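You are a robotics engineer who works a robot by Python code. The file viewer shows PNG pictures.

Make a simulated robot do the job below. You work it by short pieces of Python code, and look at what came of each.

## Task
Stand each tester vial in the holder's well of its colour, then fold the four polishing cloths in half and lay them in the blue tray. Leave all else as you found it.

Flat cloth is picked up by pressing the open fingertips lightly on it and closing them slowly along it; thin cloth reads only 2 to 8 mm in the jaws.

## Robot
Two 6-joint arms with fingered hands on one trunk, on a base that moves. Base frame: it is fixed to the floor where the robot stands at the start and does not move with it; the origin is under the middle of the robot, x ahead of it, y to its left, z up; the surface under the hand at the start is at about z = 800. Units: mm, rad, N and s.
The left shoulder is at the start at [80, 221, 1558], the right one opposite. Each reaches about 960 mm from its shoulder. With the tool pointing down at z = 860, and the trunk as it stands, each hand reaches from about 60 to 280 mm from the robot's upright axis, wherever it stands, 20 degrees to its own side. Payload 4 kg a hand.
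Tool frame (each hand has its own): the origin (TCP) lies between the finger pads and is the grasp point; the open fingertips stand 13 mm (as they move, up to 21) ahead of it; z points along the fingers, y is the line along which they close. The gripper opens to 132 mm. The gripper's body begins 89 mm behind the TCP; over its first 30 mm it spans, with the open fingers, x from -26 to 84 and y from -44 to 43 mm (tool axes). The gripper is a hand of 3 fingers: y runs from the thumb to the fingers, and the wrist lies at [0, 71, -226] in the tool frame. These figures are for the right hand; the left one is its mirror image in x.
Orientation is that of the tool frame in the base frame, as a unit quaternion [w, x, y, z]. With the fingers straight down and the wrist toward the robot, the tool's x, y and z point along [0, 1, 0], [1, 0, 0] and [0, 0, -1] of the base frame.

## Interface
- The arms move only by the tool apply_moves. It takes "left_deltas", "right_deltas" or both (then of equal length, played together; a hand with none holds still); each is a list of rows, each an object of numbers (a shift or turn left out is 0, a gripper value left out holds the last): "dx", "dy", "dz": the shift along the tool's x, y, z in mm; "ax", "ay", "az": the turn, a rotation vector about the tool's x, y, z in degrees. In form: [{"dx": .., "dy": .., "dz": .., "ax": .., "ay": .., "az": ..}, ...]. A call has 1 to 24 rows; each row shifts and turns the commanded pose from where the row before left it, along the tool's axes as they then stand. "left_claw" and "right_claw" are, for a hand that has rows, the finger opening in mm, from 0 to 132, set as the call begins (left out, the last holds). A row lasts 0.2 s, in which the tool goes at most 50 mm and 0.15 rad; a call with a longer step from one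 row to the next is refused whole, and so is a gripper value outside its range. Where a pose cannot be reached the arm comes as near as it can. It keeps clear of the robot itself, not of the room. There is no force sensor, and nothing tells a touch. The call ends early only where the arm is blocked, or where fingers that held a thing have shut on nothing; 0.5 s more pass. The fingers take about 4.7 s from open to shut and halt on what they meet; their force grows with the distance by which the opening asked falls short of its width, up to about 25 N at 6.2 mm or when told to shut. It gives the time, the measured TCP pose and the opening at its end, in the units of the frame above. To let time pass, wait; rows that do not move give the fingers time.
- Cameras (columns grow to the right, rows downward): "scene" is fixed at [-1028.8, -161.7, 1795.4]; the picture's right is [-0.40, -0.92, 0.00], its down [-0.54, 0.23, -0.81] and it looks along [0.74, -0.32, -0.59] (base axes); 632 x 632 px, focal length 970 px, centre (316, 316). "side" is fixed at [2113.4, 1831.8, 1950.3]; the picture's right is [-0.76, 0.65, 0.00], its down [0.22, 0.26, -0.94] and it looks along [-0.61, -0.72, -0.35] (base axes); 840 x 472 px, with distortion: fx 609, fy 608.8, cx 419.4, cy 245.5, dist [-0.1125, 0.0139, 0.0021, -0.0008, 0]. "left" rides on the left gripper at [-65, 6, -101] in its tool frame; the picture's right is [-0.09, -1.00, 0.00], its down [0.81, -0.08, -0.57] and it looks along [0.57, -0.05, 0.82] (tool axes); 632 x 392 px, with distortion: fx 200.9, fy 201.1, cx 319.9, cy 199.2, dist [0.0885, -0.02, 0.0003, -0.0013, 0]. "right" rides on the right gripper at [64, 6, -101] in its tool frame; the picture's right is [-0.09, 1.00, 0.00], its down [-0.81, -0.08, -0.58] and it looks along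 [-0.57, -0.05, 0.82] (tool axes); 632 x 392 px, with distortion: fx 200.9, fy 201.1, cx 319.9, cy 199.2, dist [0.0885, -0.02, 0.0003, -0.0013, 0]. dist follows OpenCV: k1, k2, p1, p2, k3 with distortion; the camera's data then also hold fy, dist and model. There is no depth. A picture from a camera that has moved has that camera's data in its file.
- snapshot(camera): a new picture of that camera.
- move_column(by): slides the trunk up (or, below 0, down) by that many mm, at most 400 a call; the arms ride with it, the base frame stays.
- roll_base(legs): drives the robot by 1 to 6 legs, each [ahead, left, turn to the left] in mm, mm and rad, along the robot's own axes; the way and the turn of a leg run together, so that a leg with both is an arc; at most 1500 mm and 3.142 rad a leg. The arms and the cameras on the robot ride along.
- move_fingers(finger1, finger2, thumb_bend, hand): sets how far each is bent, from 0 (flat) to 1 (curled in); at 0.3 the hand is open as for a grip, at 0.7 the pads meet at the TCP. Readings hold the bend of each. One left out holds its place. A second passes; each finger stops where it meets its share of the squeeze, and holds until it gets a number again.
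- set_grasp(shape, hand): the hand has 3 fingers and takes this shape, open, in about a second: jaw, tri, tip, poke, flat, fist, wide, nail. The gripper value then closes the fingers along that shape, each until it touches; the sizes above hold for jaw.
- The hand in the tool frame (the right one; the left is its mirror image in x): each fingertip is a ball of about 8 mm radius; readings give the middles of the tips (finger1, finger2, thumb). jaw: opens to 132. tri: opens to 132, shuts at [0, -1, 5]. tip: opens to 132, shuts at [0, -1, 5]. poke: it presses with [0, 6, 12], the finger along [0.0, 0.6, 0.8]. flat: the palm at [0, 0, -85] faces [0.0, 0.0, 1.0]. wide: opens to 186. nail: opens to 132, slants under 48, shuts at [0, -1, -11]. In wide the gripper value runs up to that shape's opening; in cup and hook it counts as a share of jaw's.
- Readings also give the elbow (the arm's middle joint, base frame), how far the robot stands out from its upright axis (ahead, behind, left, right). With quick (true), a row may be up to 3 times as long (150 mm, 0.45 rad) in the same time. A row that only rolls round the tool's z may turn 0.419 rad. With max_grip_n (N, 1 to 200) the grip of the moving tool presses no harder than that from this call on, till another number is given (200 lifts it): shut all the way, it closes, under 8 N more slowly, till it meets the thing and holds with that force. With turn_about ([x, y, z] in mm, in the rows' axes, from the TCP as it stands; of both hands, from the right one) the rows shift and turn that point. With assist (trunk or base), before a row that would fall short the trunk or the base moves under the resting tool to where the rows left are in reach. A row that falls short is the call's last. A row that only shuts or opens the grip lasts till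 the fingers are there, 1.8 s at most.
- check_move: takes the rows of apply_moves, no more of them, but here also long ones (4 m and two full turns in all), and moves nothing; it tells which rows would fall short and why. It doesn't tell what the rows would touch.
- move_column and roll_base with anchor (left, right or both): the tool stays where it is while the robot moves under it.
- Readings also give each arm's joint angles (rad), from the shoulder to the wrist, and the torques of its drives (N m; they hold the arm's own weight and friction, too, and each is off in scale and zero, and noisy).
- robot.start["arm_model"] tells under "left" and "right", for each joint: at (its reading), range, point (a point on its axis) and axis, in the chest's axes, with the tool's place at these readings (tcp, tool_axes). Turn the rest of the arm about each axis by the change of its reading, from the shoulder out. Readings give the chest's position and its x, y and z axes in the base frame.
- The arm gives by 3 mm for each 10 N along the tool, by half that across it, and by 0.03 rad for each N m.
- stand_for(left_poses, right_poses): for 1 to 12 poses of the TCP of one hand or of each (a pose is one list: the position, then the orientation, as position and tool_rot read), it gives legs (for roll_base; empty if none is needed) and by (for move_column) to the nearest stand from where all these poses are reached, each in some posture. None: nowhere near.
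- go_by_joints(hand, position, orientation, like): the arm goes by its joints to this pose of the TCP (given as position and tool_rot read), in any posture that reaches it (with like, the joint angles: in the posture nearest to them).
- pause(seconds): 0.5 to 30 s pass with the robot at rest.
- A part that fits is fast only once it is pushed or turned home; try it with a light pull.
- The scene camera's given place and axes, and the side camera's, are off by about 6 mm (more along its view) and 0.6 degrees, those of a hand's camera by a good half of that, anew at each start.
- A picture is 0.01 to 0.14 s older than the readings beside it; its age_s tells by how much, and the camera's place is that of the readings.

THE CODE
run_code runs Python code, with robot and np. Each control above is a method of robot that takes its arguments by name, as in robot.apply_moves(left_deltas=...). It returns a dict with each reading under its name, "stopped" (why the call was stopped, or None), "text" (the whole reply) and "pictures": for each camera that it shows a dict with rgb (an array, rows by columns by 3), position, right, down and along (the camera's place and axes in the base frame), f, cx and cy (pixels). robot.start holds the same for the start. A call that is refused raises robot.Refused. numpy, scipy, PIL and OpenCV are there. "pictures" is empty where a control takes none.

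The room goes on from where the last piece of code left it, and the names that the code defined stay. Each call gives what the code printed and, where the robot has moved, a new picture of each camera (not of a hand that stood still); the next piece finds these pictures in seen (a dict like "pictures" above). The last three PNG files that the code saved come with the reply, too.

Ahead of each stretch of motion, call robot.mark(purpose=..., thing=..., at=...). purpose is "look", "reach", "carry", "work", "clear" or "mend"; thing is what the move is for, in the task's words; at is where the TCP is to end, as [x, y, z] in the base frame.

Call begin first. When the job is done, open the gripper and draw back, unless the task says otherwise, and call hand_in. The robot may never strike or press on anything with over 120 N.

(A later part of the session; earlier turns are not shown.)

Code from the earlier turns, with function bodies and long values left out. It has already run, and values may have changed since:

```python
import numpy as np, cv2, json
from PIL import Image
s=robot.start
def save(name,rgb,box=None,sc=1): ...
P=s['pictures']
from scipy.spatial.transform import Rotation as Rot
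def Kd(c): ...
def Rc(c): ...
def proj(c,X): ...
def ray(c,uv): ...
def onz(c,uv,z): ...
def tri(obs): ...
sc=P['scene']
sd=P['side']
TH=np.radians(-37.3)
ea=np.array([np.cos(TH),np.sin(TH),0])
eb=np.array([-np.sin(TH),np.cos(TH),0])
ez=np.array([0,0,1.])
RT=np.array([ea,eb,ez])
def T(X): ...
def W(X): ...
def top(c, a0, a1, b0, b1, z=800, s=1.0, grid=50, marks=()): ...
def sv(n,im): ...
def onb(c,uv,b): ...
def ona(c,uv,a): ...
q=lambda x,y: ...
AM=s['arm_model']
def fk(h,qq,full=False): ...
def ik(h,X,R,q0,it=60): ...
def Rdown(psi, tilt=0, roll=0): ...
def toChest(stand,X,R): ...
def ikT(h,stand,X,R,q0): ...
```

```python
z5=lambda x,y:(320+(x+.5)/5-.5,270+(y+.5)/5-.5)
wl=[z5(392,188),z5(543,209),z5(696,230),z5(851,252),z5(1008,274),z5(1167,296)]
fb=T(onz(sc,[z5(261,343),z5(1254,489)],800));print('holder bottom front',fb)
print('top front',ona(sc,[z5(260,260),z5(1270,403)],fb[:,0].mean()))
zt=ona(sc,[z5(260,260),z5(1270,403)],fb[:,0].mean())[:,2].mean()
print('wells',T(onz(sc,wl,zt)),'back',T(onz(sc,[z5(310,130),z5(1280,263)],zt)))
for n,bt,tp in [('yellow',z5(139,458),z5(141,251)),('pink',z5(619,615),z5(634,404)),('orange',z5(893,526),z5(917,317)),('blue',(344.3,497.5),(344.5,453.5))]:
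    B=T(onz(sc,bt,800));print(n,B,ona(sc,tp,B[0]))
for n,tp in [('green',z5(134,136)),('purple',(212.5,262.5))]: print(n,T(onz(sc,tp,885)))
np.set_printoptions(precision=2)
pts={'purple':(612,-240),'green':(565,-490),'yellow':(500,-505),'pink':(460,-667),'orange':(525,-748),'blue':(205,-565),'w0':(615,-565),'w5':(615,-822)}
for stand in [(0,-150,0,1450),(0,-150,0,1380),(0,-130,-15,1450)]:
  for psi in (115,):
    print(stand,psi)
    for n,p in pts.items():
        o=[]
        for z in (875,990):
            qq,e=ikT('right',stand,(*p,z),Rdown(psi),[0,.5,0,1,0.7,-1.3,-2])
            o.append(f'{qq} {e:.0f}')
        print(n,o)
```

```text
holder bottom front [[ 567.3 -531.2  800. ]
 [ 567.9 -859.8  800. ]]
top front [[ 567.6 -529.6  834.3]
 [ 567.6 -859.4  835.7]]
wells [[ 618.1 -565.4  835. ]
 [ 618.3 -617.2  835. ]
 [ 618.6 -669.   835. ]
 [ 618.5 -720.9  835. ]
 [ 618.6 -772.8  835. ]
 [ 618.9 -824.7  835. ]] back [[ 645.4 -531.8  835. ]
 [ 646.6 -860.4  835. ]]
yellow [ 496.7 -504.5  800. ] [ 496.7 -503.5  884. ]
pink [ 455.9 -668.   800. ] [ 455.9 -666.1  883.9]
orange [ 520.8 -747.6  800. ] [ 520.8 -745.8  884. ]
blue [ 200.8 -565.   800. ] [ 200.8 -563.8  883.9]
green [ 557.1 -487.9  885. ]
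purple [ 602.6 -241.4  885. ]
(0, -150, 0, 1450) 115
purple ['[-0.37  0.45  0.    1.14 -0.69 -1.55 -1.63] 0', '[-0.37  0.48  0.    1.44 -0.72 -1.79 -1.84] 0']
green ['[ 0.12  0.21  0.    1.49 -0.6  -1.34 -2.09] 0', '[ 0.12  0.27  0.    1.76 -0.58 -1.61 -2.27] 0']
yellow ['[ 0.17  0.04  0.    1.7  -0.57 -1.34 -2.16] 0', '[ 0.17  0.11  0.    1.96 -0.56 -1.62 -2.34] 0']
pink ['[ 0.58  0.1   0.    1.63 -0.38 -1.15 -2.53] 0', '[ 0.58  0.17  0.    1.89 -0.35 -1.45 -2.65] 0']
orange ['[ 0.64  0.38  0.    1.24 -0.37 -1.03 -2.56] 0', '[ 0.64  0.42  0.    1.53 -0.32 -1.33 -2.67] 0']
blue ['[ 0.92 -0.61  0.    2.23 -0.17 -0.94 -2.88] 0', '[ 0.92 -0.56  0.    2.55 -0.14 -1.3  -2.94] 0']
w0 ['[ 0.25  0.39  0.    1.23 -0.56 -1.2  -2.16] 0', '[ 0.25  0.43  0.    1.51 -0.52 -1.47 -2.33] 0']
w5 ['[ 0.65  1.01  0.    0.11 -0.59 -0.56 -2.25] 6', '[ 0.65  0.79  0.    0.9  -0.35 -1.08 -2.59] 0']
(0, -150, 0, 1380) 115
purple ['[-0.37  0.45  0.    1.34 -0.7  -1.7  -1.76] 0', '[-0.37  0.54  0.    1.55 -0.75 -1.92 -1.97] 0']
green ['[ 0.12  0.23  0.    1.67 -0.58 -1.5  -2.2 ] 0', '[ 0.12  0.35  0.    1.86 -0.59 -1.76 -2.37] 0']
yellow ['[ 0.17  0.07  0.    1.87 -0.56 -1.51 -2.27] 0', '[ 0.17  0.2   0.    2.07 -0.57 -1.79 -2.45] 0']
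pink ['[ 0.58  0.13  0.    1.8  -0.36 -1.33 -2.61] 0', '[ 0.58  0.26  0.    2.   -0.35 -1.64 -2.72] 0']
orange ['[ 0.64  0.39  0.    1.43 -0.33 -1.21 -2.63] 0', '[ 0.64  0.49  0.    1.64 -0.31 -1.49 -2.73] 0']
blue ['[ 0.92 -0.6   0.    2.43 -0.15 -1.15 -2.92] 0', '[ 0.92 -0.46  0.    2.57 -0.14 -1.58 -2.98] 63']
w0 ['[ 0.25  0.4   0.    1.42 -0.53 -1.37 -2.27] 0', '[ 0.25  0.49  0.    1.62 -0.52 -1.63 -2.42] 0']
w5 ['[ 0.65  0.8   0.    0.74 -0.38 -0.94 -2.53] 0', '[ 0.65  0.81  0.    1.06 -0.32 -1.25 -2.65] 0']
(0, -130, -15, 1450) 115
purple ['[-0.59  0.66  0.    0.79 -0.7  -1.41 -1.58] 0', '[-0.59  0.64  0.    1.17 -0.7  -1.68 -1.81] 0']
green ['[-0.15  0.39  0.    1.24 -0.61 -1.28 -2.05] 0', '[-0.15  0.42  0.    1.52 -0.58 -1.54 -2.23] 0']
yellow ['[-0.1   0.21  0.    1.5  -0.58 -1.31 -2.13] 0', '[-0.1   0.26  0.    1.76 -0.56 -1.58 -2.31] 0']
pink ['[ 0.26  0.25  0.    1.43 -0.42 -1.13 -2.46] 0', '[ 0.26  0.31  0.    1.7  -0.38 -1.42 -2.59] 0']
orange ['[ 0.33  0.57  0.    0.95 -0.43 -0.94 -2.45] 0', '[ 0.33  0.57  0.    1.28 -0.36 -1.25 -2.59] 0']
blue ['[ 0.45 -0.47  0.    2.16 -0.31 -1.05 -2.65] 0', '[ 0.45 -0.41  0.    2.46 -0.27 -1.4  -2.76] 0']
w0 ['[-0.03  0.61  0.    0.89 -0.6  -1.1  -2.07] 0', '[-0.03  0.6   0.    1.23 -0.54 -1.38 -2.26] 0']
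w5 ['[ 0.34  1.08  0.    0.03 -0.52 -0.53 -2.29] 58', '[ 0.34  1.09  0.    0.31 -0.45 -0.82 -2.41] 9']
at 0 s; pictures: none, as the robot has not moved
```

```python
print('rail bracket',ona(sd,[(352,245),(352,260),(330,362),(330,378)],708),ona(sd,[(376,251),(368,371)],640))
from scipy.spatial.transform import Slerp
last=dict(s)
def upd(r):
    for k,v in r.items():
        if k not in('pictures',): last[k]=v
    if r.get('stopped'): print('STOPPED',r['stopped'])
    return r
def pose(h,r=None):
    r=r or last;w,x,y,z=r[h+'_tool_rot']
    return T(r[h+'_position']),RT@Rot.from_quat([x,y,z,w]).as_matrix()
def show(*hs):
    for h in hs or ('left','right'):
        X,R=pose(h);print(h,'T',X,'y',np.round(R[:,1]*100,1),'z',np.round(R[:,2]*100,1),'grip',last[h+'_grip_width'],'q',np.array(last[h+'_joint angles']))
    print('t',last['time_s'],'robot',T([*last['robot x, y, heading'][:2],0])[:2],np.degrees(last['robot x, y, heading'][2]-TH),'chest z',last['chest position'][2])
def dense(start,wps,blend=40):
    # wps: list of (X,R); polyline with rounded corners
    Xs=[np.array(start[0],float)]+[np.array(w[0],float) for w in wps];Rs=[start[1]]+[w[1] for w in wps]
    L=[max(np.linalg.norm(Xs[i+1]-Xs[i]),Rot.from_matrix(Rs[i].T@Rs[i+1]).magnitude()*333,1e-3) for i in range(len(wps))]
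    S=np.r_[0,np.cumsum(L)];Xs=np.array(Xs);sl=Slerp(S,Rot.from_matrix(Rs))
    lin=lambda u:np.array([np.interp(u,S,Xs[:,k]) for k in range(3)])
    bl=blend if np.ndim(blend) else [blend]*len(wps)
    def f(u):
        u=min(max(u,0),S[-1]);x=lin(u)
        for i in range(1,len(S)-1):
            w=min(bl[i-1],L[i-1]/2,L[i]/2)
            if abs(u-S[i])<w:
                t=(u-S[i]+w)/(2*w);x=(1-t)**2*lin(S[i]-w)+2*t*(1-t)*Xs[i]+t*t*lin(S[i]+w)
        return x,sl(u).as_matrix()
    return f,S[-1]
def prof(n,e0=1.5,e1=2.0):
    t=np.arange(n)+.5;v=np.minimum(1,np.minimum((t+.3)/(e0+.3),(n-t+.2)/(e1+.2)))
    return np.cumsum(v)/v.sum()
def nrows(L,v,e0=1.5,e1=2.0):
    for n in range(1,200):
        if np.diff(np.r_[0,prof(n,e0,e1)]).max()*L<=v: return n
def torows(start,ps):
    X,R=start;rows=[]
    for x,r in ps:
        d=R.T@(x-X);a=Rot.from_matrix(R.T@r).as_rotvec(degrees=True)
        rows.append(dict(zip(('dx','dy','dz','ax','ay','az'),map(float,np.r_[d,a]))));X,R=x,r
    return rows
def plan(left=None,right=None,v=45,blend=40,n=None,e0=1.5,e1=2.0):
    fs={h:dense(pose(h),w,blend) for h,w in (('left',left),('right',right)) if w}
    n=n or max(nrows(L,v,e0,e1) for f,L in fs.values())
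    return {h:[f(u*L) for u in prof(n,e0,e1)] for h,(f,L) in fs.items()}
def check(pl):
    r=robot.check_move(**{h+'_deltas':torows(pose(h),p)[:24] for h,p in pl.items()});print(r['text'][:900]);return r
def run(pl,hold=0,**kw):
    rows={h:torows(pose(h),p)+[{'dx':0.}]*hold for h,p in pl.items()};n=len(next(iter(rows.values())))
    k=int(np.ceil(n/24));m=int(np.ceil(n/k))
    for i in range(0,n,m):
        r=upd(robot.apply_moves(**{h+'_deltas':x[i:i+m] for h,x in rows.items()},**kw))
        if r['stopped']: print(r['text'][:600]);break
    return r
def mark(p,t,X): robot.mark(purpose=p,thing=t,at=[float(round(x,1)) for x in W(X)])
def curstand():
    p=T([*last['robot x, y, heading'][:2],0]);return (p[0],p[1],np.degrees(last['robot x, y, heading'][2]-TH),last['chest position'][2])
def simq(pl,st=None):
    st=st or curstand()
    for h,ps in pl.items():
        qq=np.array(last[h+'_joint angles']);Q=[];E=[]
        for x,r in ps:
            qq,e=ikT(h,st,x,r,qq);Q.append(qq);E.append(e)
        Q=np.array(Q);print(h,len(ps),'rows maxerr %.1f'%max(E),'min',Q.min(0),'max',Q.max(0),'end',Q[-1])
Rz=lambda d:Rot.from_euler('z',d,degrees=True).as_matrix()
h0=37.3
rel=lambda X,R:(Rz(h0)@np.array(X,float),Rz(h0)@R)
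PSI=115
pl=plan(left=[rel((430,270,1130),Rdown(0,-35))],right=[rel((540,-110,1130),Rdown(PSI))])
print(pl['left'][-1][1][:,2])
simq(pl);r=check(pl)
```

```text
rail bracket [[ 708.    653.89 1189.68]
 [ 708.    687.13 1144.22]
 [ 708.   1560.26 1245.91]
 [ 708.   1579.73 1216.93]] [[ 640.   -109.76  876.77]
 [ 640.   1226.6  1013.74]]
[ 0.46  0.35 -0.82]
left 17 rows maxerr 107.9 min [-0.38 -0.14  0.    0.55 -0.02 -2.01 -0.19] max [ 0.17  0.73  0.    2.38  0.25 -1.91  0.41] end [ 0.17 -0.14  0.    2.38 -0.02 -2.01 -0.19]
right 17 rows maxerr 65.2 min [-0.39  0.31  0.    0.64 -0.78 -2.01 -1.97] max [-0.01  0.68  0.    1.8  -0.03 -1.94 -0.05] end [-0.39  0.31  0.    1.8  -0.76 -1.94 -1.97]
left hand would fall short: row 2, 3, 4, 5, 6, 7, 8, 9, 10, 11, 12, 13, 14, 15, 16, 17 (row 2: joint 5 at its end (1 is at the shoulder); short by 11.0 mm and 0.017 rad; no clear posture reaches the last pose from here; it does with the base 0.0 mm ahead and -450.0 to the left; it does with the tool turned by [0.157, -0.192, 0.105] rad about the base axes; with assist the robot looks for a place from which the rows are in reach)
right hand would fall short: row 1, 2, 3, 4, 5, 6, 7, 8, 9, 10, 11, 12, 13, 15 (row 1: joint 5 at its end (1 is at the shoulder); short by 6.0 mm and 0.035 rad; another posture of the arm reaches the last pose; with assist the robot looks for a place from which the rows are in reach)
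left fingertips at the last pose, as now bent (base frame): [[490.0, 260.0, 1170.0], [490.0, 284.0, 1170.0], [368.0, 272.0, 1085.0]]
right fingertips at the last pose, as now bent (b
at 0 s; pictures: scene, side
```

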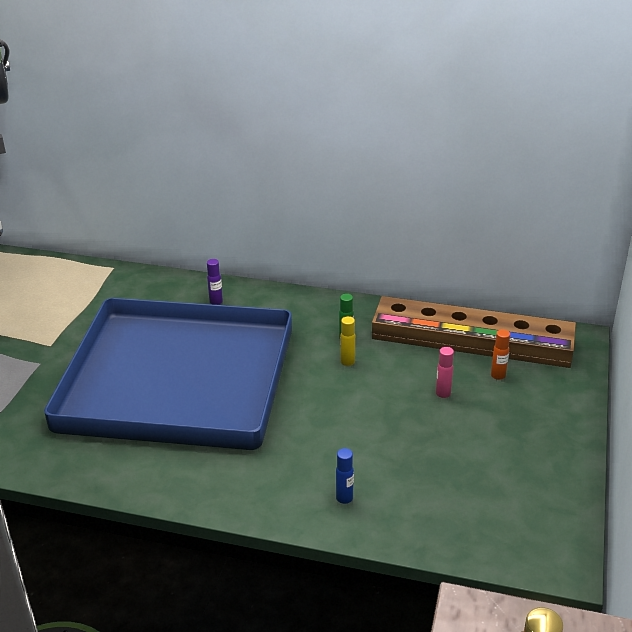

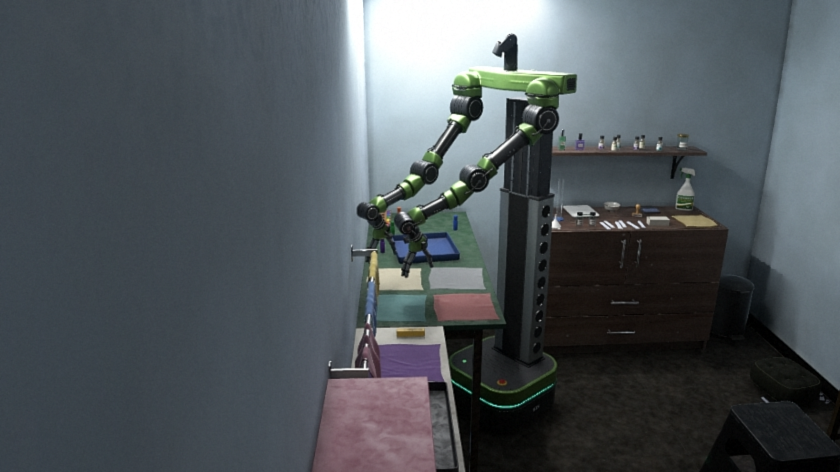

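```python
def fkT(h,st,qq,full=False):
    a,b,hd,zc=st;x,r,pts,_=fk(h,qq,True);f=lambda p:(p+[3,-3,0])@Rz(hd).T+[a,b,zc]
    return (f(x),Rz(hd)@r,f(pts)) if full else (f(x),Rz(hd)@r)
def planj(left=None,right=None,v=45):
    st=curstand();fs={}
    for h,g in (('left',left),('right',right)):
        if g is None: continue
        q0=np.array(last[h+'_joint angles']);X0,R0=pose(h)
        qs,_=ikT(h,st,X0,R0,q0);q1,e=ikT(h,st,g[0],g[1],g[2] if len(g)>2 else q0);print(h,'goal',q1,round(e,1))
        U=np.linspace(0,1,60);ps=[fkT(h,st,qs+(q1-qs)*u) for u in U[1:-1]]+[(np.array(g[0],float),g[1])]
        fs[h]=dense((X0,R0),ps,0)
    n=max(nrows(L,v) for f,L in fs.values())
    return {h:[f(u*L) for u in prof(n)] for h,(f,L) in fs.items()}
pl=planj(left=rel((520,290,1130),Rdown(10,-45)),right=rel((550,-110,1120),Rdown(PSI))+([-.39,.3,0,1.8,-.76,-1.9,-1.97],))
simq(pl);r=check(pl)
st=curstand()
for h in pl:
    qq=np.array(last[h+'_joint angles'])
    for x,r_ in pl[h][::2]:
        qq,e=ikT(h,st,x,r_,qq);print(h,x,fkT(h,st,qq,True)[2][5],x+r_[:,1]*75)
```

```text
left goal [ 0.15 -0.03  0.    2.18 -0.   -2.01  0.02] 18.8
right goal [-0.38  0.32  0.    1.75 -0.75 -1.91 -1.95] 0.0
left 17 rows maxerr 18.8 min [-0.37 -0.03  0.    0.29 -0.   -2.01  0.02] max [ 0.15  0.85  0.    2.18  0.24 -1.77  0.34] end [ 0.15 -0.03  0.    2.18 -0.   -2.01  0.02]
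right 17 rows maxerr 0.2 min [-0.38  0.32  0.    0.6  -0.75 -1.99 -1.95] max [-0.01  0.7   0.    1.75 -0.02 -1.91 -0.06] end [-0.38  0.32  0.    1.75 -0.75 -1.91 -1.95]
left hand would fall short: row 16, 17 (row 16: joint 5 at its end (1 is at the shoulder); short by 11.0 mm and 0.017 rad; no clear posture reaches the last pose from here; it does with the base -100.0 mm ahead and 0.0 to the left; it does with the tool turned by [0.157, -0.157, 0.14] rad about the base axes; with assist the robot looks for a place from which the rows are in reach)
left fingertips at the last pose, as now bent (base frame): [[574.0, 289.0, 1181.0], [570.0, 313.0, 1181.0], [468.0, 283.0, 1076.0]]
right fingertips at the last pose, as now bent (base frame): [[506.0, -47.0, 1116.0], [528.0, -37.0, 1116.0], [580.0, -177.0, 1117.0]]
left [459.13 349.53 935.19] [ 508.06  390.28 1162.97] [518.56 395.22 937.47]
left [465.65 405.62 938.26] [ 484.43  435.51 1172.11] [523.25 452.1  950.36]
left [453.38 458.35 954.5 ] [ 443.61  472.13 1190.37] [507.81 505.01 976.52]
left [425.87 500.27 980.87] [ 392.37  494.91 1214.9 ] [ 476.36  546.29 1011.82]
left [ 389.37  529.46 1013.09] [ 337.5   504.   1242.51] [ 435.7   574.11 1051.62]
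left [ 348.49  547.28 1048.34] [ 283.26  502.05 1271.14] [ 390.77  590.   1093.19]
left [ 305.91  555.68 1085.09] [ 231.13  491.33 1300.03] [ 344.38  596.04 1135.24]
left [ 263.12  556.24 1122.58] [ 181.9   473.64 1328.75] [ 298.08  593.94 1177.19]
left [ 237.91  545.8  1130.  ] [ 163.47  465.12 1339.92] [ 273.87  584.78 1183.03]
right [611.79 194.53 944.24] [ 664.59  235.48 1171.14] [668.78 243.26 945.57]
right [611.11 224.09 957.08] [ 646.45  254.53 1189.02] [654.29 284.85 965.39]
right [603.92 248.97 973.95] [ 624.73  270.79 1208.61] [630.   317.9  987.84]
right [591.22 267.6  994.  ] [ 599.36  283.61 1229.89] [ 598.14  340.24 1011.33]
right [ 574.41  278.72 1016.66] [ 570.42  292.37 1252.81] [ 561.51  350.34 1034.78]
right [ 555.07  281.39 1041.77] [ 538.04  296.34 1277.25] [ 523.25  347.38 1057.83]
right [ 534.74  274.94 1069.63] [ 502.38  294.69 1303.14] [ 486.38  331.14 1080.92]
right [ 514.69  258.84 1101.01] [ 463.68  286.4  1330.36] [ 453.45  301.91 1105.37]
right [ 504.17  245.79 1120.  ] [ 441.46  278.64 1345.7 ] [ 437.76  280.65 1120.  ]
at 0 s; pictures: scene, side
```

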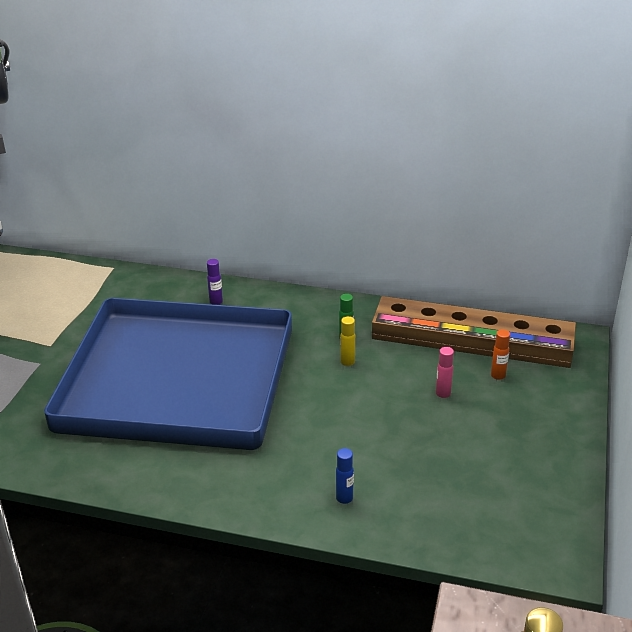

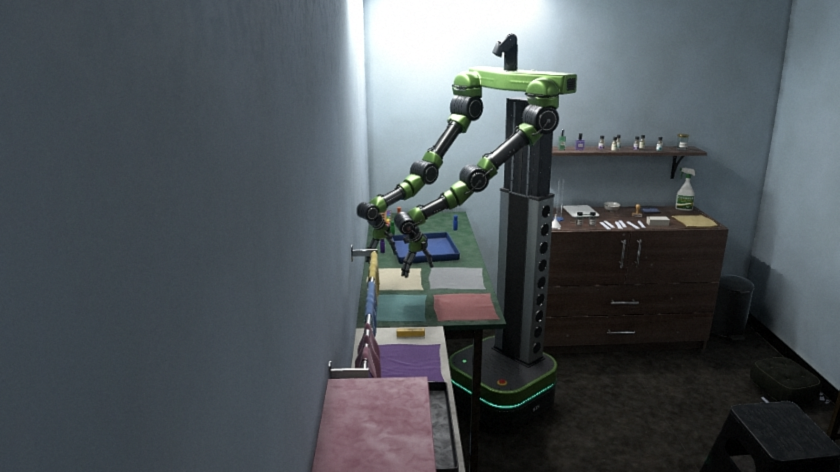

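```python
pl=planj(left=rel((530,290,1080),Rdown(10,-45)),right=rel((550,-110,1120),Rdown(PSI))+([-.39,.3,0,1.8,-.76,-1.9,-1.97],))
simq(pl)
start_pics=dict(P)
mark('reach','purple tester vial',pl['right'][-1][0])
r=run(pl,right_claw=60)
show()
views0=dict(r['pictures'])
def leg_to(a,b,hd):
    st=curstand();d=Rz(st[2]).T@np.array([a-st[0],b-st[1],0]);th=np.radians(hd-st[2])
    if abs(th)>1e-3:
        M=np.array([[np.sin(th),-(1-np.cos(th))],[1-np.cos(th),np.sin(th)]])/th
        d[:2]=np.linalg.solve(M,d[:2])
    return [float(d[0]),float(d[1]),float(th)]
print(leg_to(0,-150,0))
if not r['stopped']:
    mark('reach','purple tester vial',(550,-260,1120))
    r=upd(robot.roll_base(legs=[leg_to(0,-150,0)]));print(r['text'][:300]);show()
```

```text
left goal [ 0.14 -0.05  0.    2.05 -0.   -1.91  0.03] 0.2
right goal [-0.38  0.32  0.    1.75 -0.75 -1.91 -1.95] 0.0
left 17 rows maxerr 0.2 min [-0.37 -0.05  0.    0.29 -0.   -1.91  0.03] max [ 0.14  0.84  0.    2.05  0.24 -1.76  0.34] end [ 0.14 -0.05  0.    2.05 -0.   -1.91  0.03]
right 17 rows maxerr 0.2 min [-0.38  0.32  0.    0.6  -0.75 -1.99 -1.95] max [-0.01  0.7   0.    1.75 -0.02 -1.91 -0.06] end [-0.38  0.32  0.    1.75 -0.75 -1.91 -1.95]
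left T [ 242.71  551.22 1081.4 ] y [48.2 52.1 70.5] z [ 47.8  51.7 -71. ] grip 132.0 q [ 0.15 -0.06  0.    2.07 -0.   -1.92  0.02]
right T [ 501.71  245.55 1121.4 ] y [-88.3  46.9   0.1] z [   0.2    0.6 -100. ] grip 59.7 q [-0.38  0.31  0.    1.77 -0.75 -1.92 -1.95]
t 4.6 robot [0.21 3.68] 37.3 chest z 1558.3
[-50.228807829232046, -148.14617322508937, -0.6510078109938848]
time_s: 6.9
left_position: [509.3, -191.0, 1080.5]
left_tool_rot: [0.322, 0.783, 0.493, 0.202]
left_grip_width: 132.0
left_shape: jaw
left_bend: [0.3, 0.3, 0.3]
left_fingertips: [[-11.3, 74.3, 4.7], [11.8, 74.8, 5.3], [0.1, -75.2, 3.6]]
left_joint angles: [0.15, -0.059, 0.0, 2.068, -0.002, -1.923, 0
left T [ 520.88  156.69 1080.5 ] y [69.6 14.5 70.3] z [ 68.9  14.1 -71.1] grip 132.0 q [ 0.15 -0.06  0.    2.07 -0.   -1.92  0.02]
right T [ 554.22 -242.69 1121.7 ] y [-44.6  89.5  -0.4] z [   0.4   -0.2 -100. ] grip 59.7 q [-0.38  0.32  0.    1.77 -0.76 -1.92 -1.95]
t 6.9 robot [   0.14 -149.36] 2.0057998199412848 chest z 1558.3
at 7 s; pictures: scene, right, left, side
```

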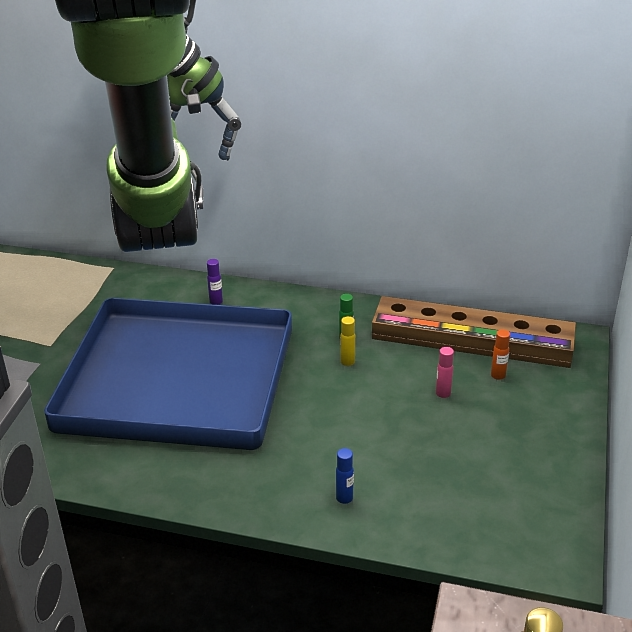

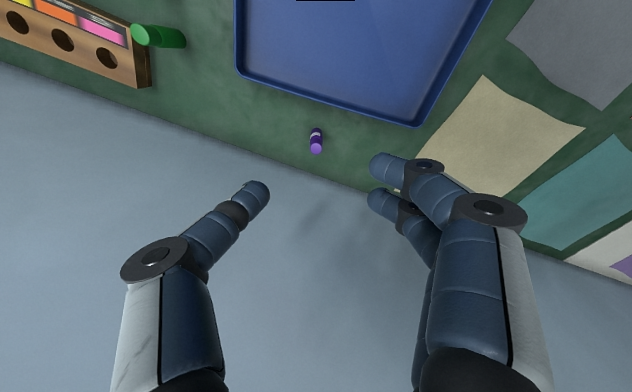

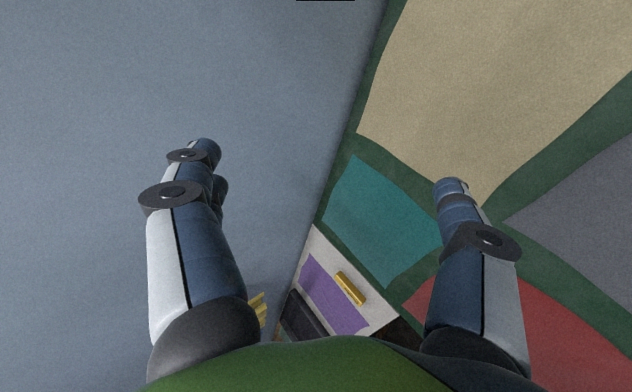

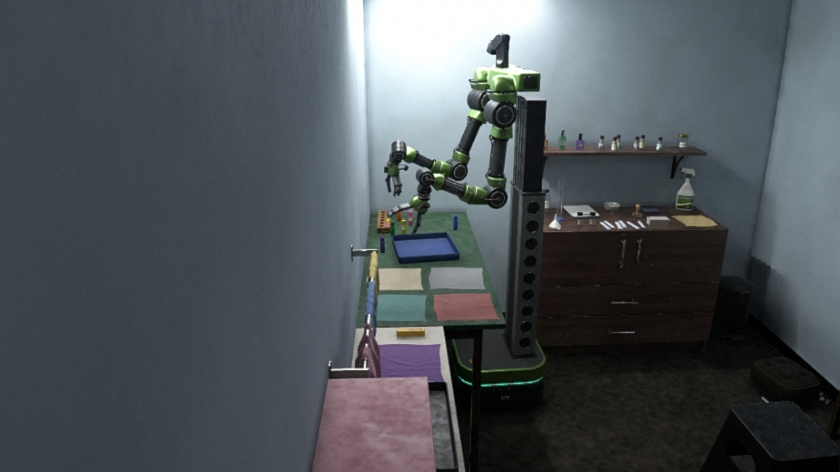

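```python
V={}  # name -> (picture, tool pose in T, readings)
def keep(name,h='right',n=3):
    cs=[robot.snapshot(camera=h) for i in range(n)]
    c=dict(cs[0]['pictures'][h]);c['rgb']=np.mean([x['pictures'][h]['rgb'] for x in cs],0)
    c['tool']=pose(h);c['hand']=h;c['tips']=np.array(last[h+'_fingertips']);V[name]=c;return c
def keeps(name,cam='scene',n=4):
    cs=[robot.snapshot(camera=cam) for i in range(n)]
    c=dict(cs[0]['pictures'][cam]);c['rgb']=np.mean([x['pictures'][cam]['rgb'] for x in cs],0);V[name]=c;return c
c=dict(P['right']);c['tool']=pose('right',s);c['hand']='right';c['tips']=np.array(s['right_fingertips']);V['r0']=c
c=dict(P['left']);c['tool']=pose('left',s);c['hand']='left';c['tips']=np.array(s['left_fingertips']);V['l0']=c
keep('r1');keep('l1','left');keeps('s1')
mark('reach','purple tester vial',(554,-243,982))
r=upd(robot.move_column(by=-140));show()
keep('r2');keep('l2','left');keeps('s2')
print(last['right_fingertips'],last['chest axes'])
save('a.png',V['r1']['rgb'],None,2.5);save('b.png',V['r2']['rgb'],None,2.5)
```

```text
left T [520.5  153.89 942.2 ] y [69.5 14.2 70.5] z [ 69.1  14.2 -70.9] grip 132.0 q [ 0.15 -0.06  0.    2.07 -0.   -1.92  0.02]
right T [ 553.36 -245.35  982.3 ] y [-44.5  89.6  -0.2] z [   0.3   -0.1 -100. ] grip 59.7 q [-0.38  0.32  0.    1.77 -0.76 -1.92 -1.95]
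t 9.2 robot [   0.02 -149.7 ] 1.8912082609151202 chest z 1419.0
[[11.9, 37.9, 5.3], [-11.6, 38.5, 4.3], [-0.1, -38.7, 4.1]] [[0.8136, -0.5815, -0.002], [0.5815, 0.8136, -0.0004], [0.0018, -0.0008, 1.0]]
at 9 s; pictures: scene, right, left, side, a.png, b.png
```

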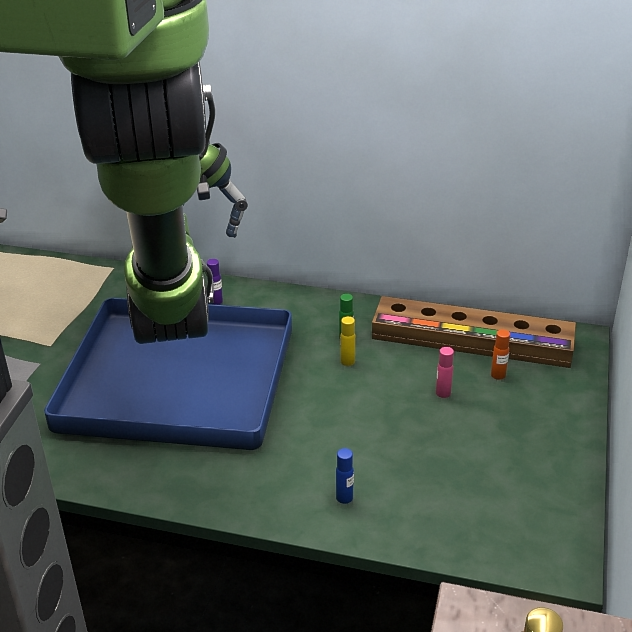

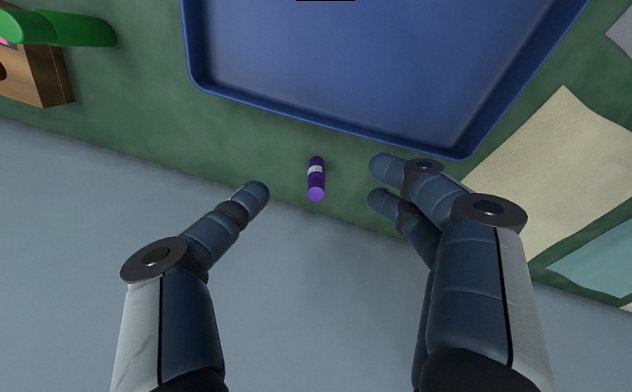

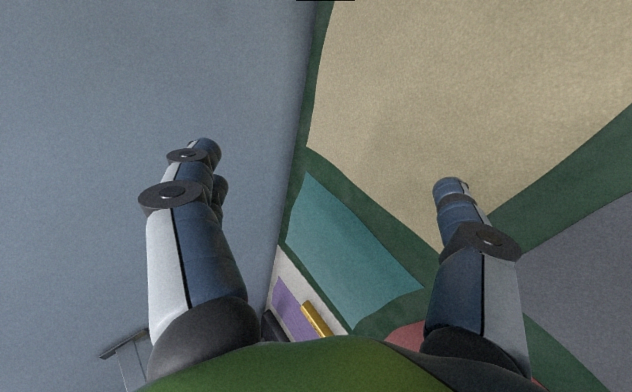

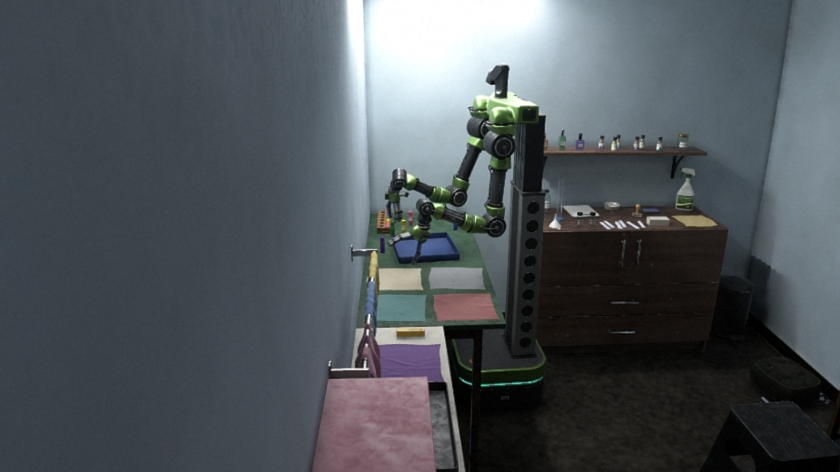

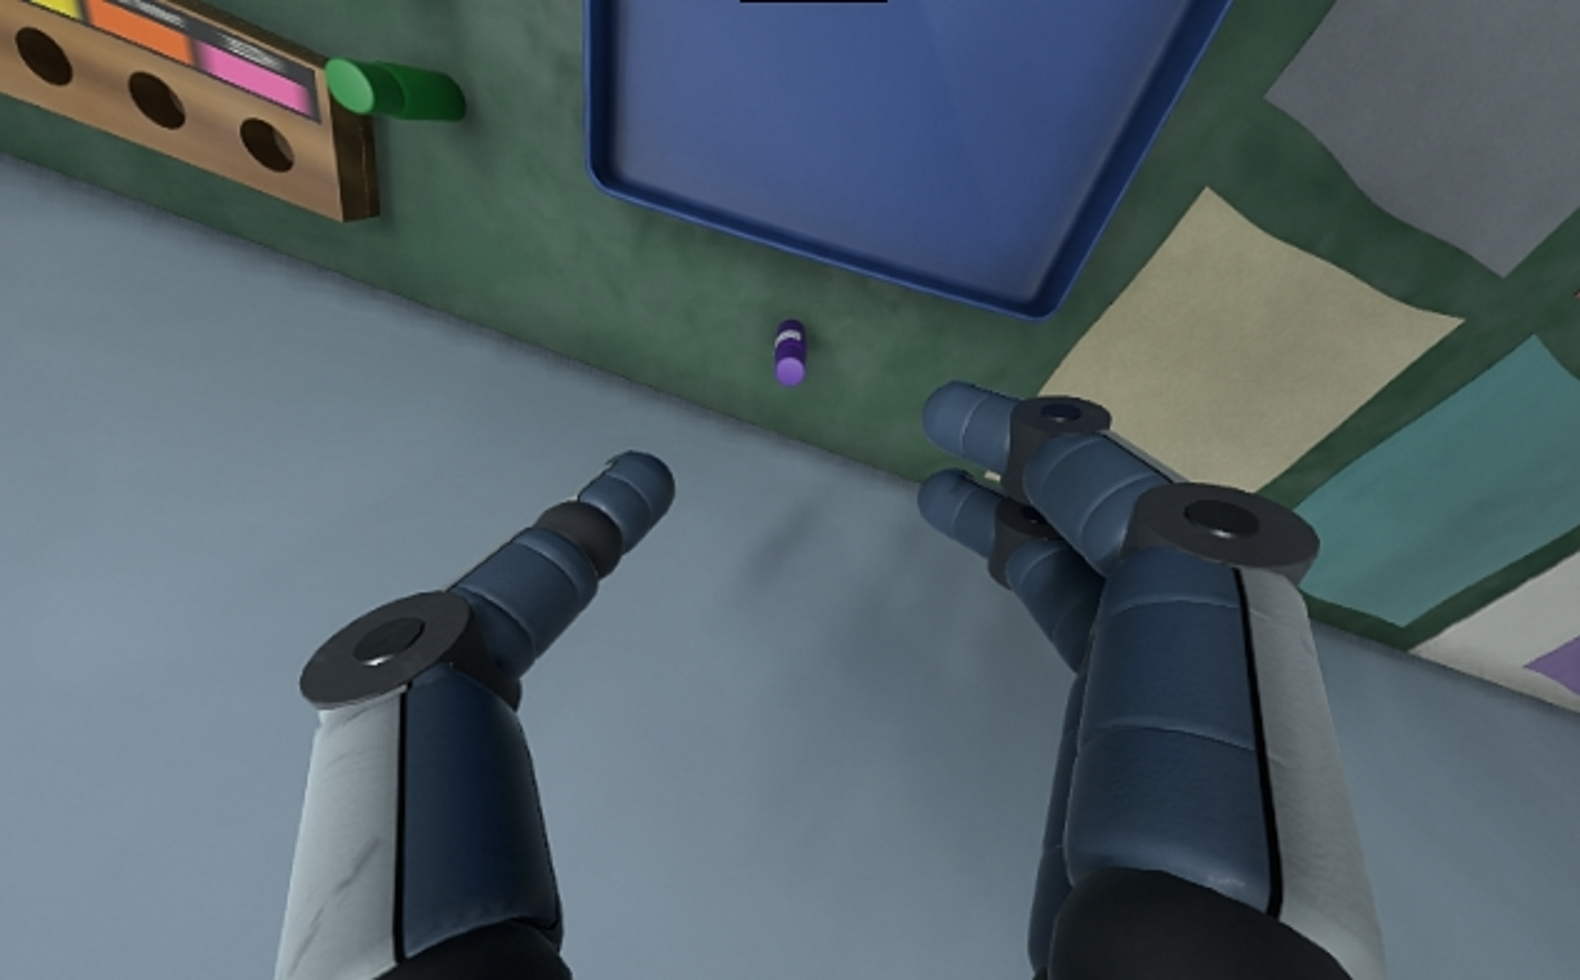

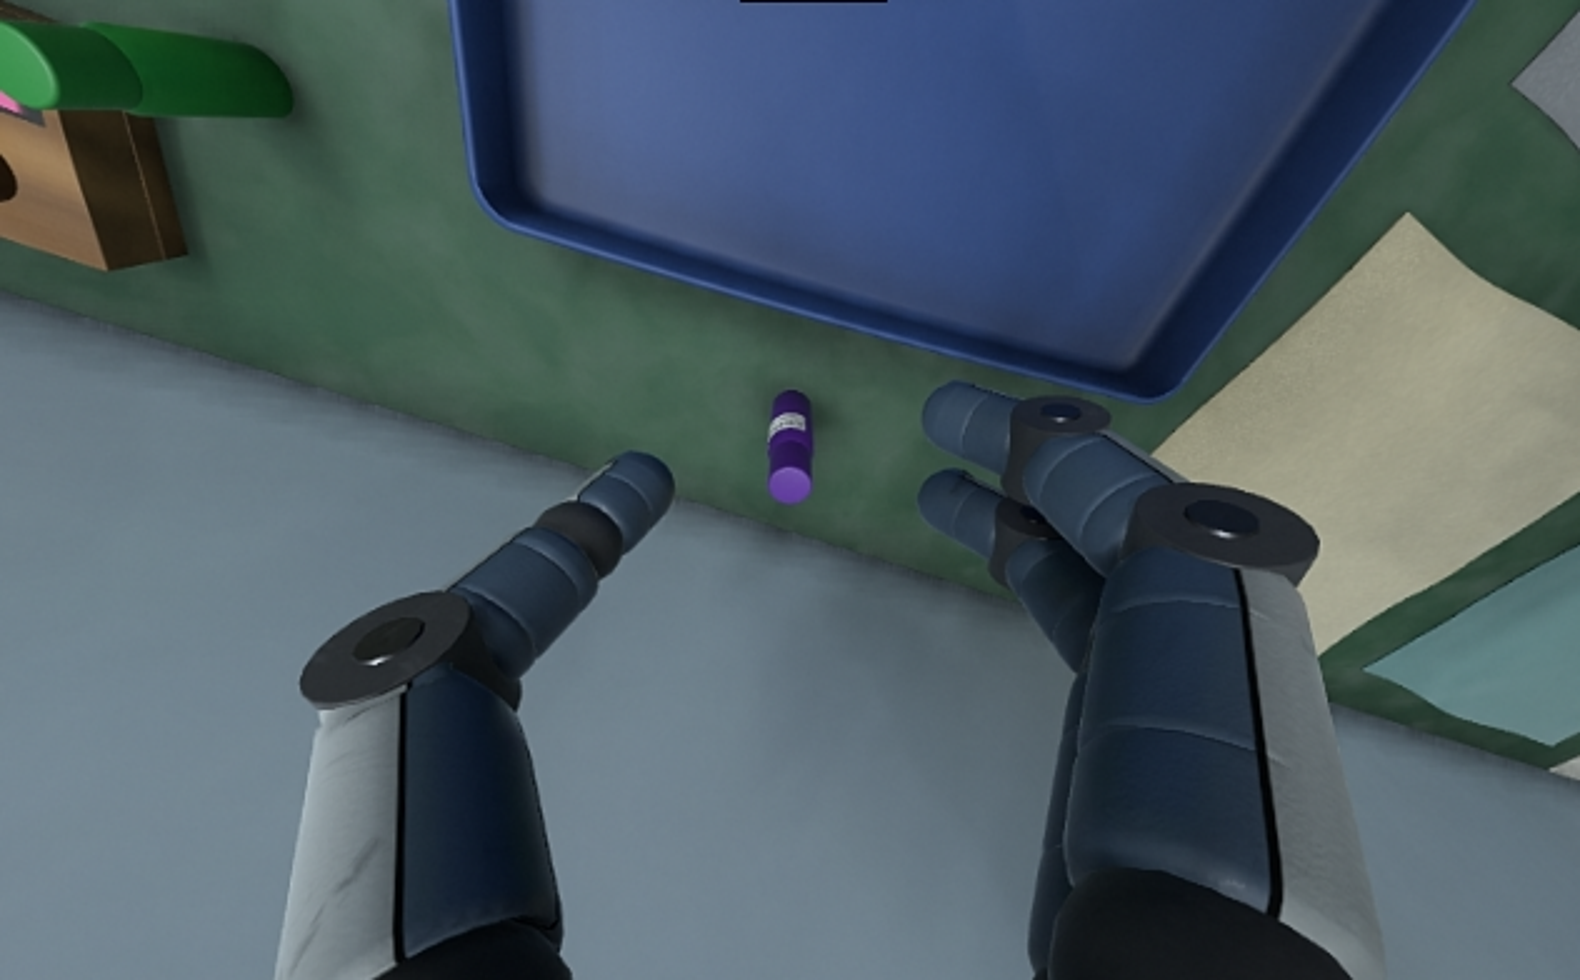

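```python
from scipy.optimize import least_squares
from scipy.ndimage import map_coordinates, gaussian_filter
CAL={'right':np.zeros(6),'left':np.zeros(6),'scene':np.zeros(6),'side':np.zeros(6)}
for k in V:
    if 'hand' not in V[k]: V[k]['hand']='scene'
V['s0']=dict(sc);V['s0']['hand']='scene';V['d0']=dict(sd);V['d0']['hand']='side'
def cam(c,cal=None,dp=None):
    # corrected camera, in T frame
    cal=CAL[c['hand']] if cal is None else cal
    R=Rc(c)@RT.T;u,_,vt=np.linalg.svd(R);R=u@vt
    p=T(c['position'])+R.T@cal[:3];R=Rot.from_rotvec(cal[3:]/1000).as_matrix()@R
    if dp is not None:
        p=p+dp[:3];R=R@Rot.from_rotvec(dp[3:]/1000).as_matrix()
    o=dict(c);o.update(position=p,right=R[0],down=R[1],along=R[2]);return o
def sphere_pts(C,r,c,n=40):
    v=C-c['position'];d=np.linalg.norm(v);v=v/d;e1=np.cross(v,c['down']);e1/=np.linalg.norm(e1);e2=np.cross(v,e1)
    t=np.linspace(0,2*np.pi,n,endpoint=False);rr=r*np.sqrt(1-r*r/d/d)
    return C-v*r*r/d+rr*(np.cos(t)[:,None]*e1+np.sin(t)[:,None]*e2)
def circ(C,r,n=40,ax=ez):
    ax=np.asarray(ax,float);e1=np.cross([0,1.,0],ax);e1/=np.linalg.norm(e1);e2=np.cross(ax,e1)
    t=np.linspace(0,2*np.pi,n,endpoint=False);return np.asarray(C)+r*(np.cos(t)[:,None]*e1+np.sin(t)[:,None]*e2)
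def overlay(name,c,curves,box,k,col=(255,0,0)):
    im=Image.fromarray(np.clip(c['rgb'],0,255).astype(np.uint8)).crop(box);im=np.array(im.resize((im.width*k,im.height*k),Image.BICUBIC))
    for cv_ in curves:
        for u in proj(c,np.atleast_2d(cv_)):
            p=((u-box[:2])+.5)*k-.5
            if abs(p).max()<1e4: cv2.circle(im,(int(round(p[0])),int(round(p[1]))),1,col,-1)
    if name: sv(name,im)
    return im
zz=lambda x,y:((x+.5)/2.5-.5,(y+.5)/2.5-.5)
OBS=[('r1','w2',zz(44,56)),('r1','w1',zz(157,100)),('r1','w0',zz(267,145)),('r1','hbl',zz(343,222)),('r1','gt',zz(349,86)),('r1','pt',zz(790,371)),('r1','bnr',zz(1207,186)),('r1','bnl',zz(1465,320)),('r1','gfr',zz(1264,97)),('r1','gfl',zz(1504,277)),('r1','tnr',zz(1535,335)),('r1','tfl',zz(1398,625)),('r1','hbb',zz(380,214)),
('r2','hbl',zz(108,271)),('r2','hbb',zz(188,254)),('r2','pt',zz(789,484)),('r2','bnr',zz(1409,212)),('r2','gfr',zz(1511,85)),('r2','tfr',zz(1363,669)),('r2','tfl',zz(1552,744)),
('r0','bfl',(402,112)),('r0','bfr',(294,244)),('r0','bnr',(114,170)),('r0','gfr',(64,153)),('r0','tfr',(429,61)),
('s0','w0',wl[0]),('s0','w1',wl[1]),('s0','w2',wl[2]),('s0','hbl',z5(310,130)),('s0','gt',z5(134,136)),('s0','pt',(212.5,262.5)),('s0','bfr',(113,268)),('s0','bnr',(51,345)),('s0','gfr',(39,365))]
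for nm in sorted(set(o[1] for o in OBS)):
    ob=[(cam(V[o[0]]),np.array(o[2])) for o in OBS if o[1]==nm]
    if len(ob)>1: print(nm,*tri(ob))
c=cam(V['r2']);X,R=c['tool']
overlay('a.png',c,[sphere_pts(X+R@t,8,c) for t in c['tips']],(230,130,430,240),7)
tiles=[]
for o in OBS:
    u=np.array(o[2]);c=V[o[0]];M=np.array([[8,0,80-8*u[0]],[0,8,80-8*u[1]]],float)
    t=cv2.warpAffine(np.asarray(c['rgb']).astype(np.uint8),M,(160,160),flags=cv2.INTER_CUBIC);cv2.drawMarker(t,(80,80),(255,0,0),cv2.MARKER_CROSS,9,1);cv2.putText(t,o[0]+o[1],(2,12),0,.45,(255,255,255),1);tiles.append(t)
while len(tiles)%9: tiles.append(tiles[0]*0)
sv('b.png',np.vstack([np.hstack(tiles[i:i+9]) for i in range(0,len(tiles),9)]))
```

```text
bfr [680.19 -12.35 791.22] [array([-0.5, -1.5]), array([ 0.8, -1.2])]
bnr [426.42  -0.44 801.48] [array([-2.2, -2.1]), array([-4.4, -2.8]), array([2.9, 1.2]), array([-5.5, -4. ])]
gfr [378.41  -4.01 798.82] [array([-1.9, -2.8]), array([-3.5, -4.2]), array([ 4.9, -0.2]), array([-4.6, -5.1])]
gt [ 565.96 -485.08  877.61] [array([-1.1,  0.2]), array([-0.6,  0.5])]
hbb [ 649.69 -521.45  802.56] [array([0.1, 0.1]), array([-0.1, -0.1])]
hbl [ 655.38 -529.72  828.  ] [array([-1.2,  0.1]), array([ 1.5, -0.4]), array([-0.3, -0. ])]
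pt [ 626.9  -226.27  867.86] [array([-1.4,  1. ]), array([-2.2, -1.9]), array([-3.1, -0.2])]
tfl [683.8  522.85 808.52] [array([ 0.8, -0.4]), array([-1. ,  0.4])]
tfr [669.48 290.85 803.8 ] [array([ 0.3, -0.3]), array([0.5, 0.6])]
w0 [ 625.86 -563.71  828.65] [array([-0.6,  0.2]), array([-0.4,  0.4])]
w1 [ 624.61 -615.93  829.56] [array([-0.8,  0.2]), array([-0.4,  0.4])]
w2 [ 623.61 -668.13  830.54] [array([-0.8,  0.2]), array([-0.3,  0.4])]
at 9 s; pictures: a.png, b.png
```

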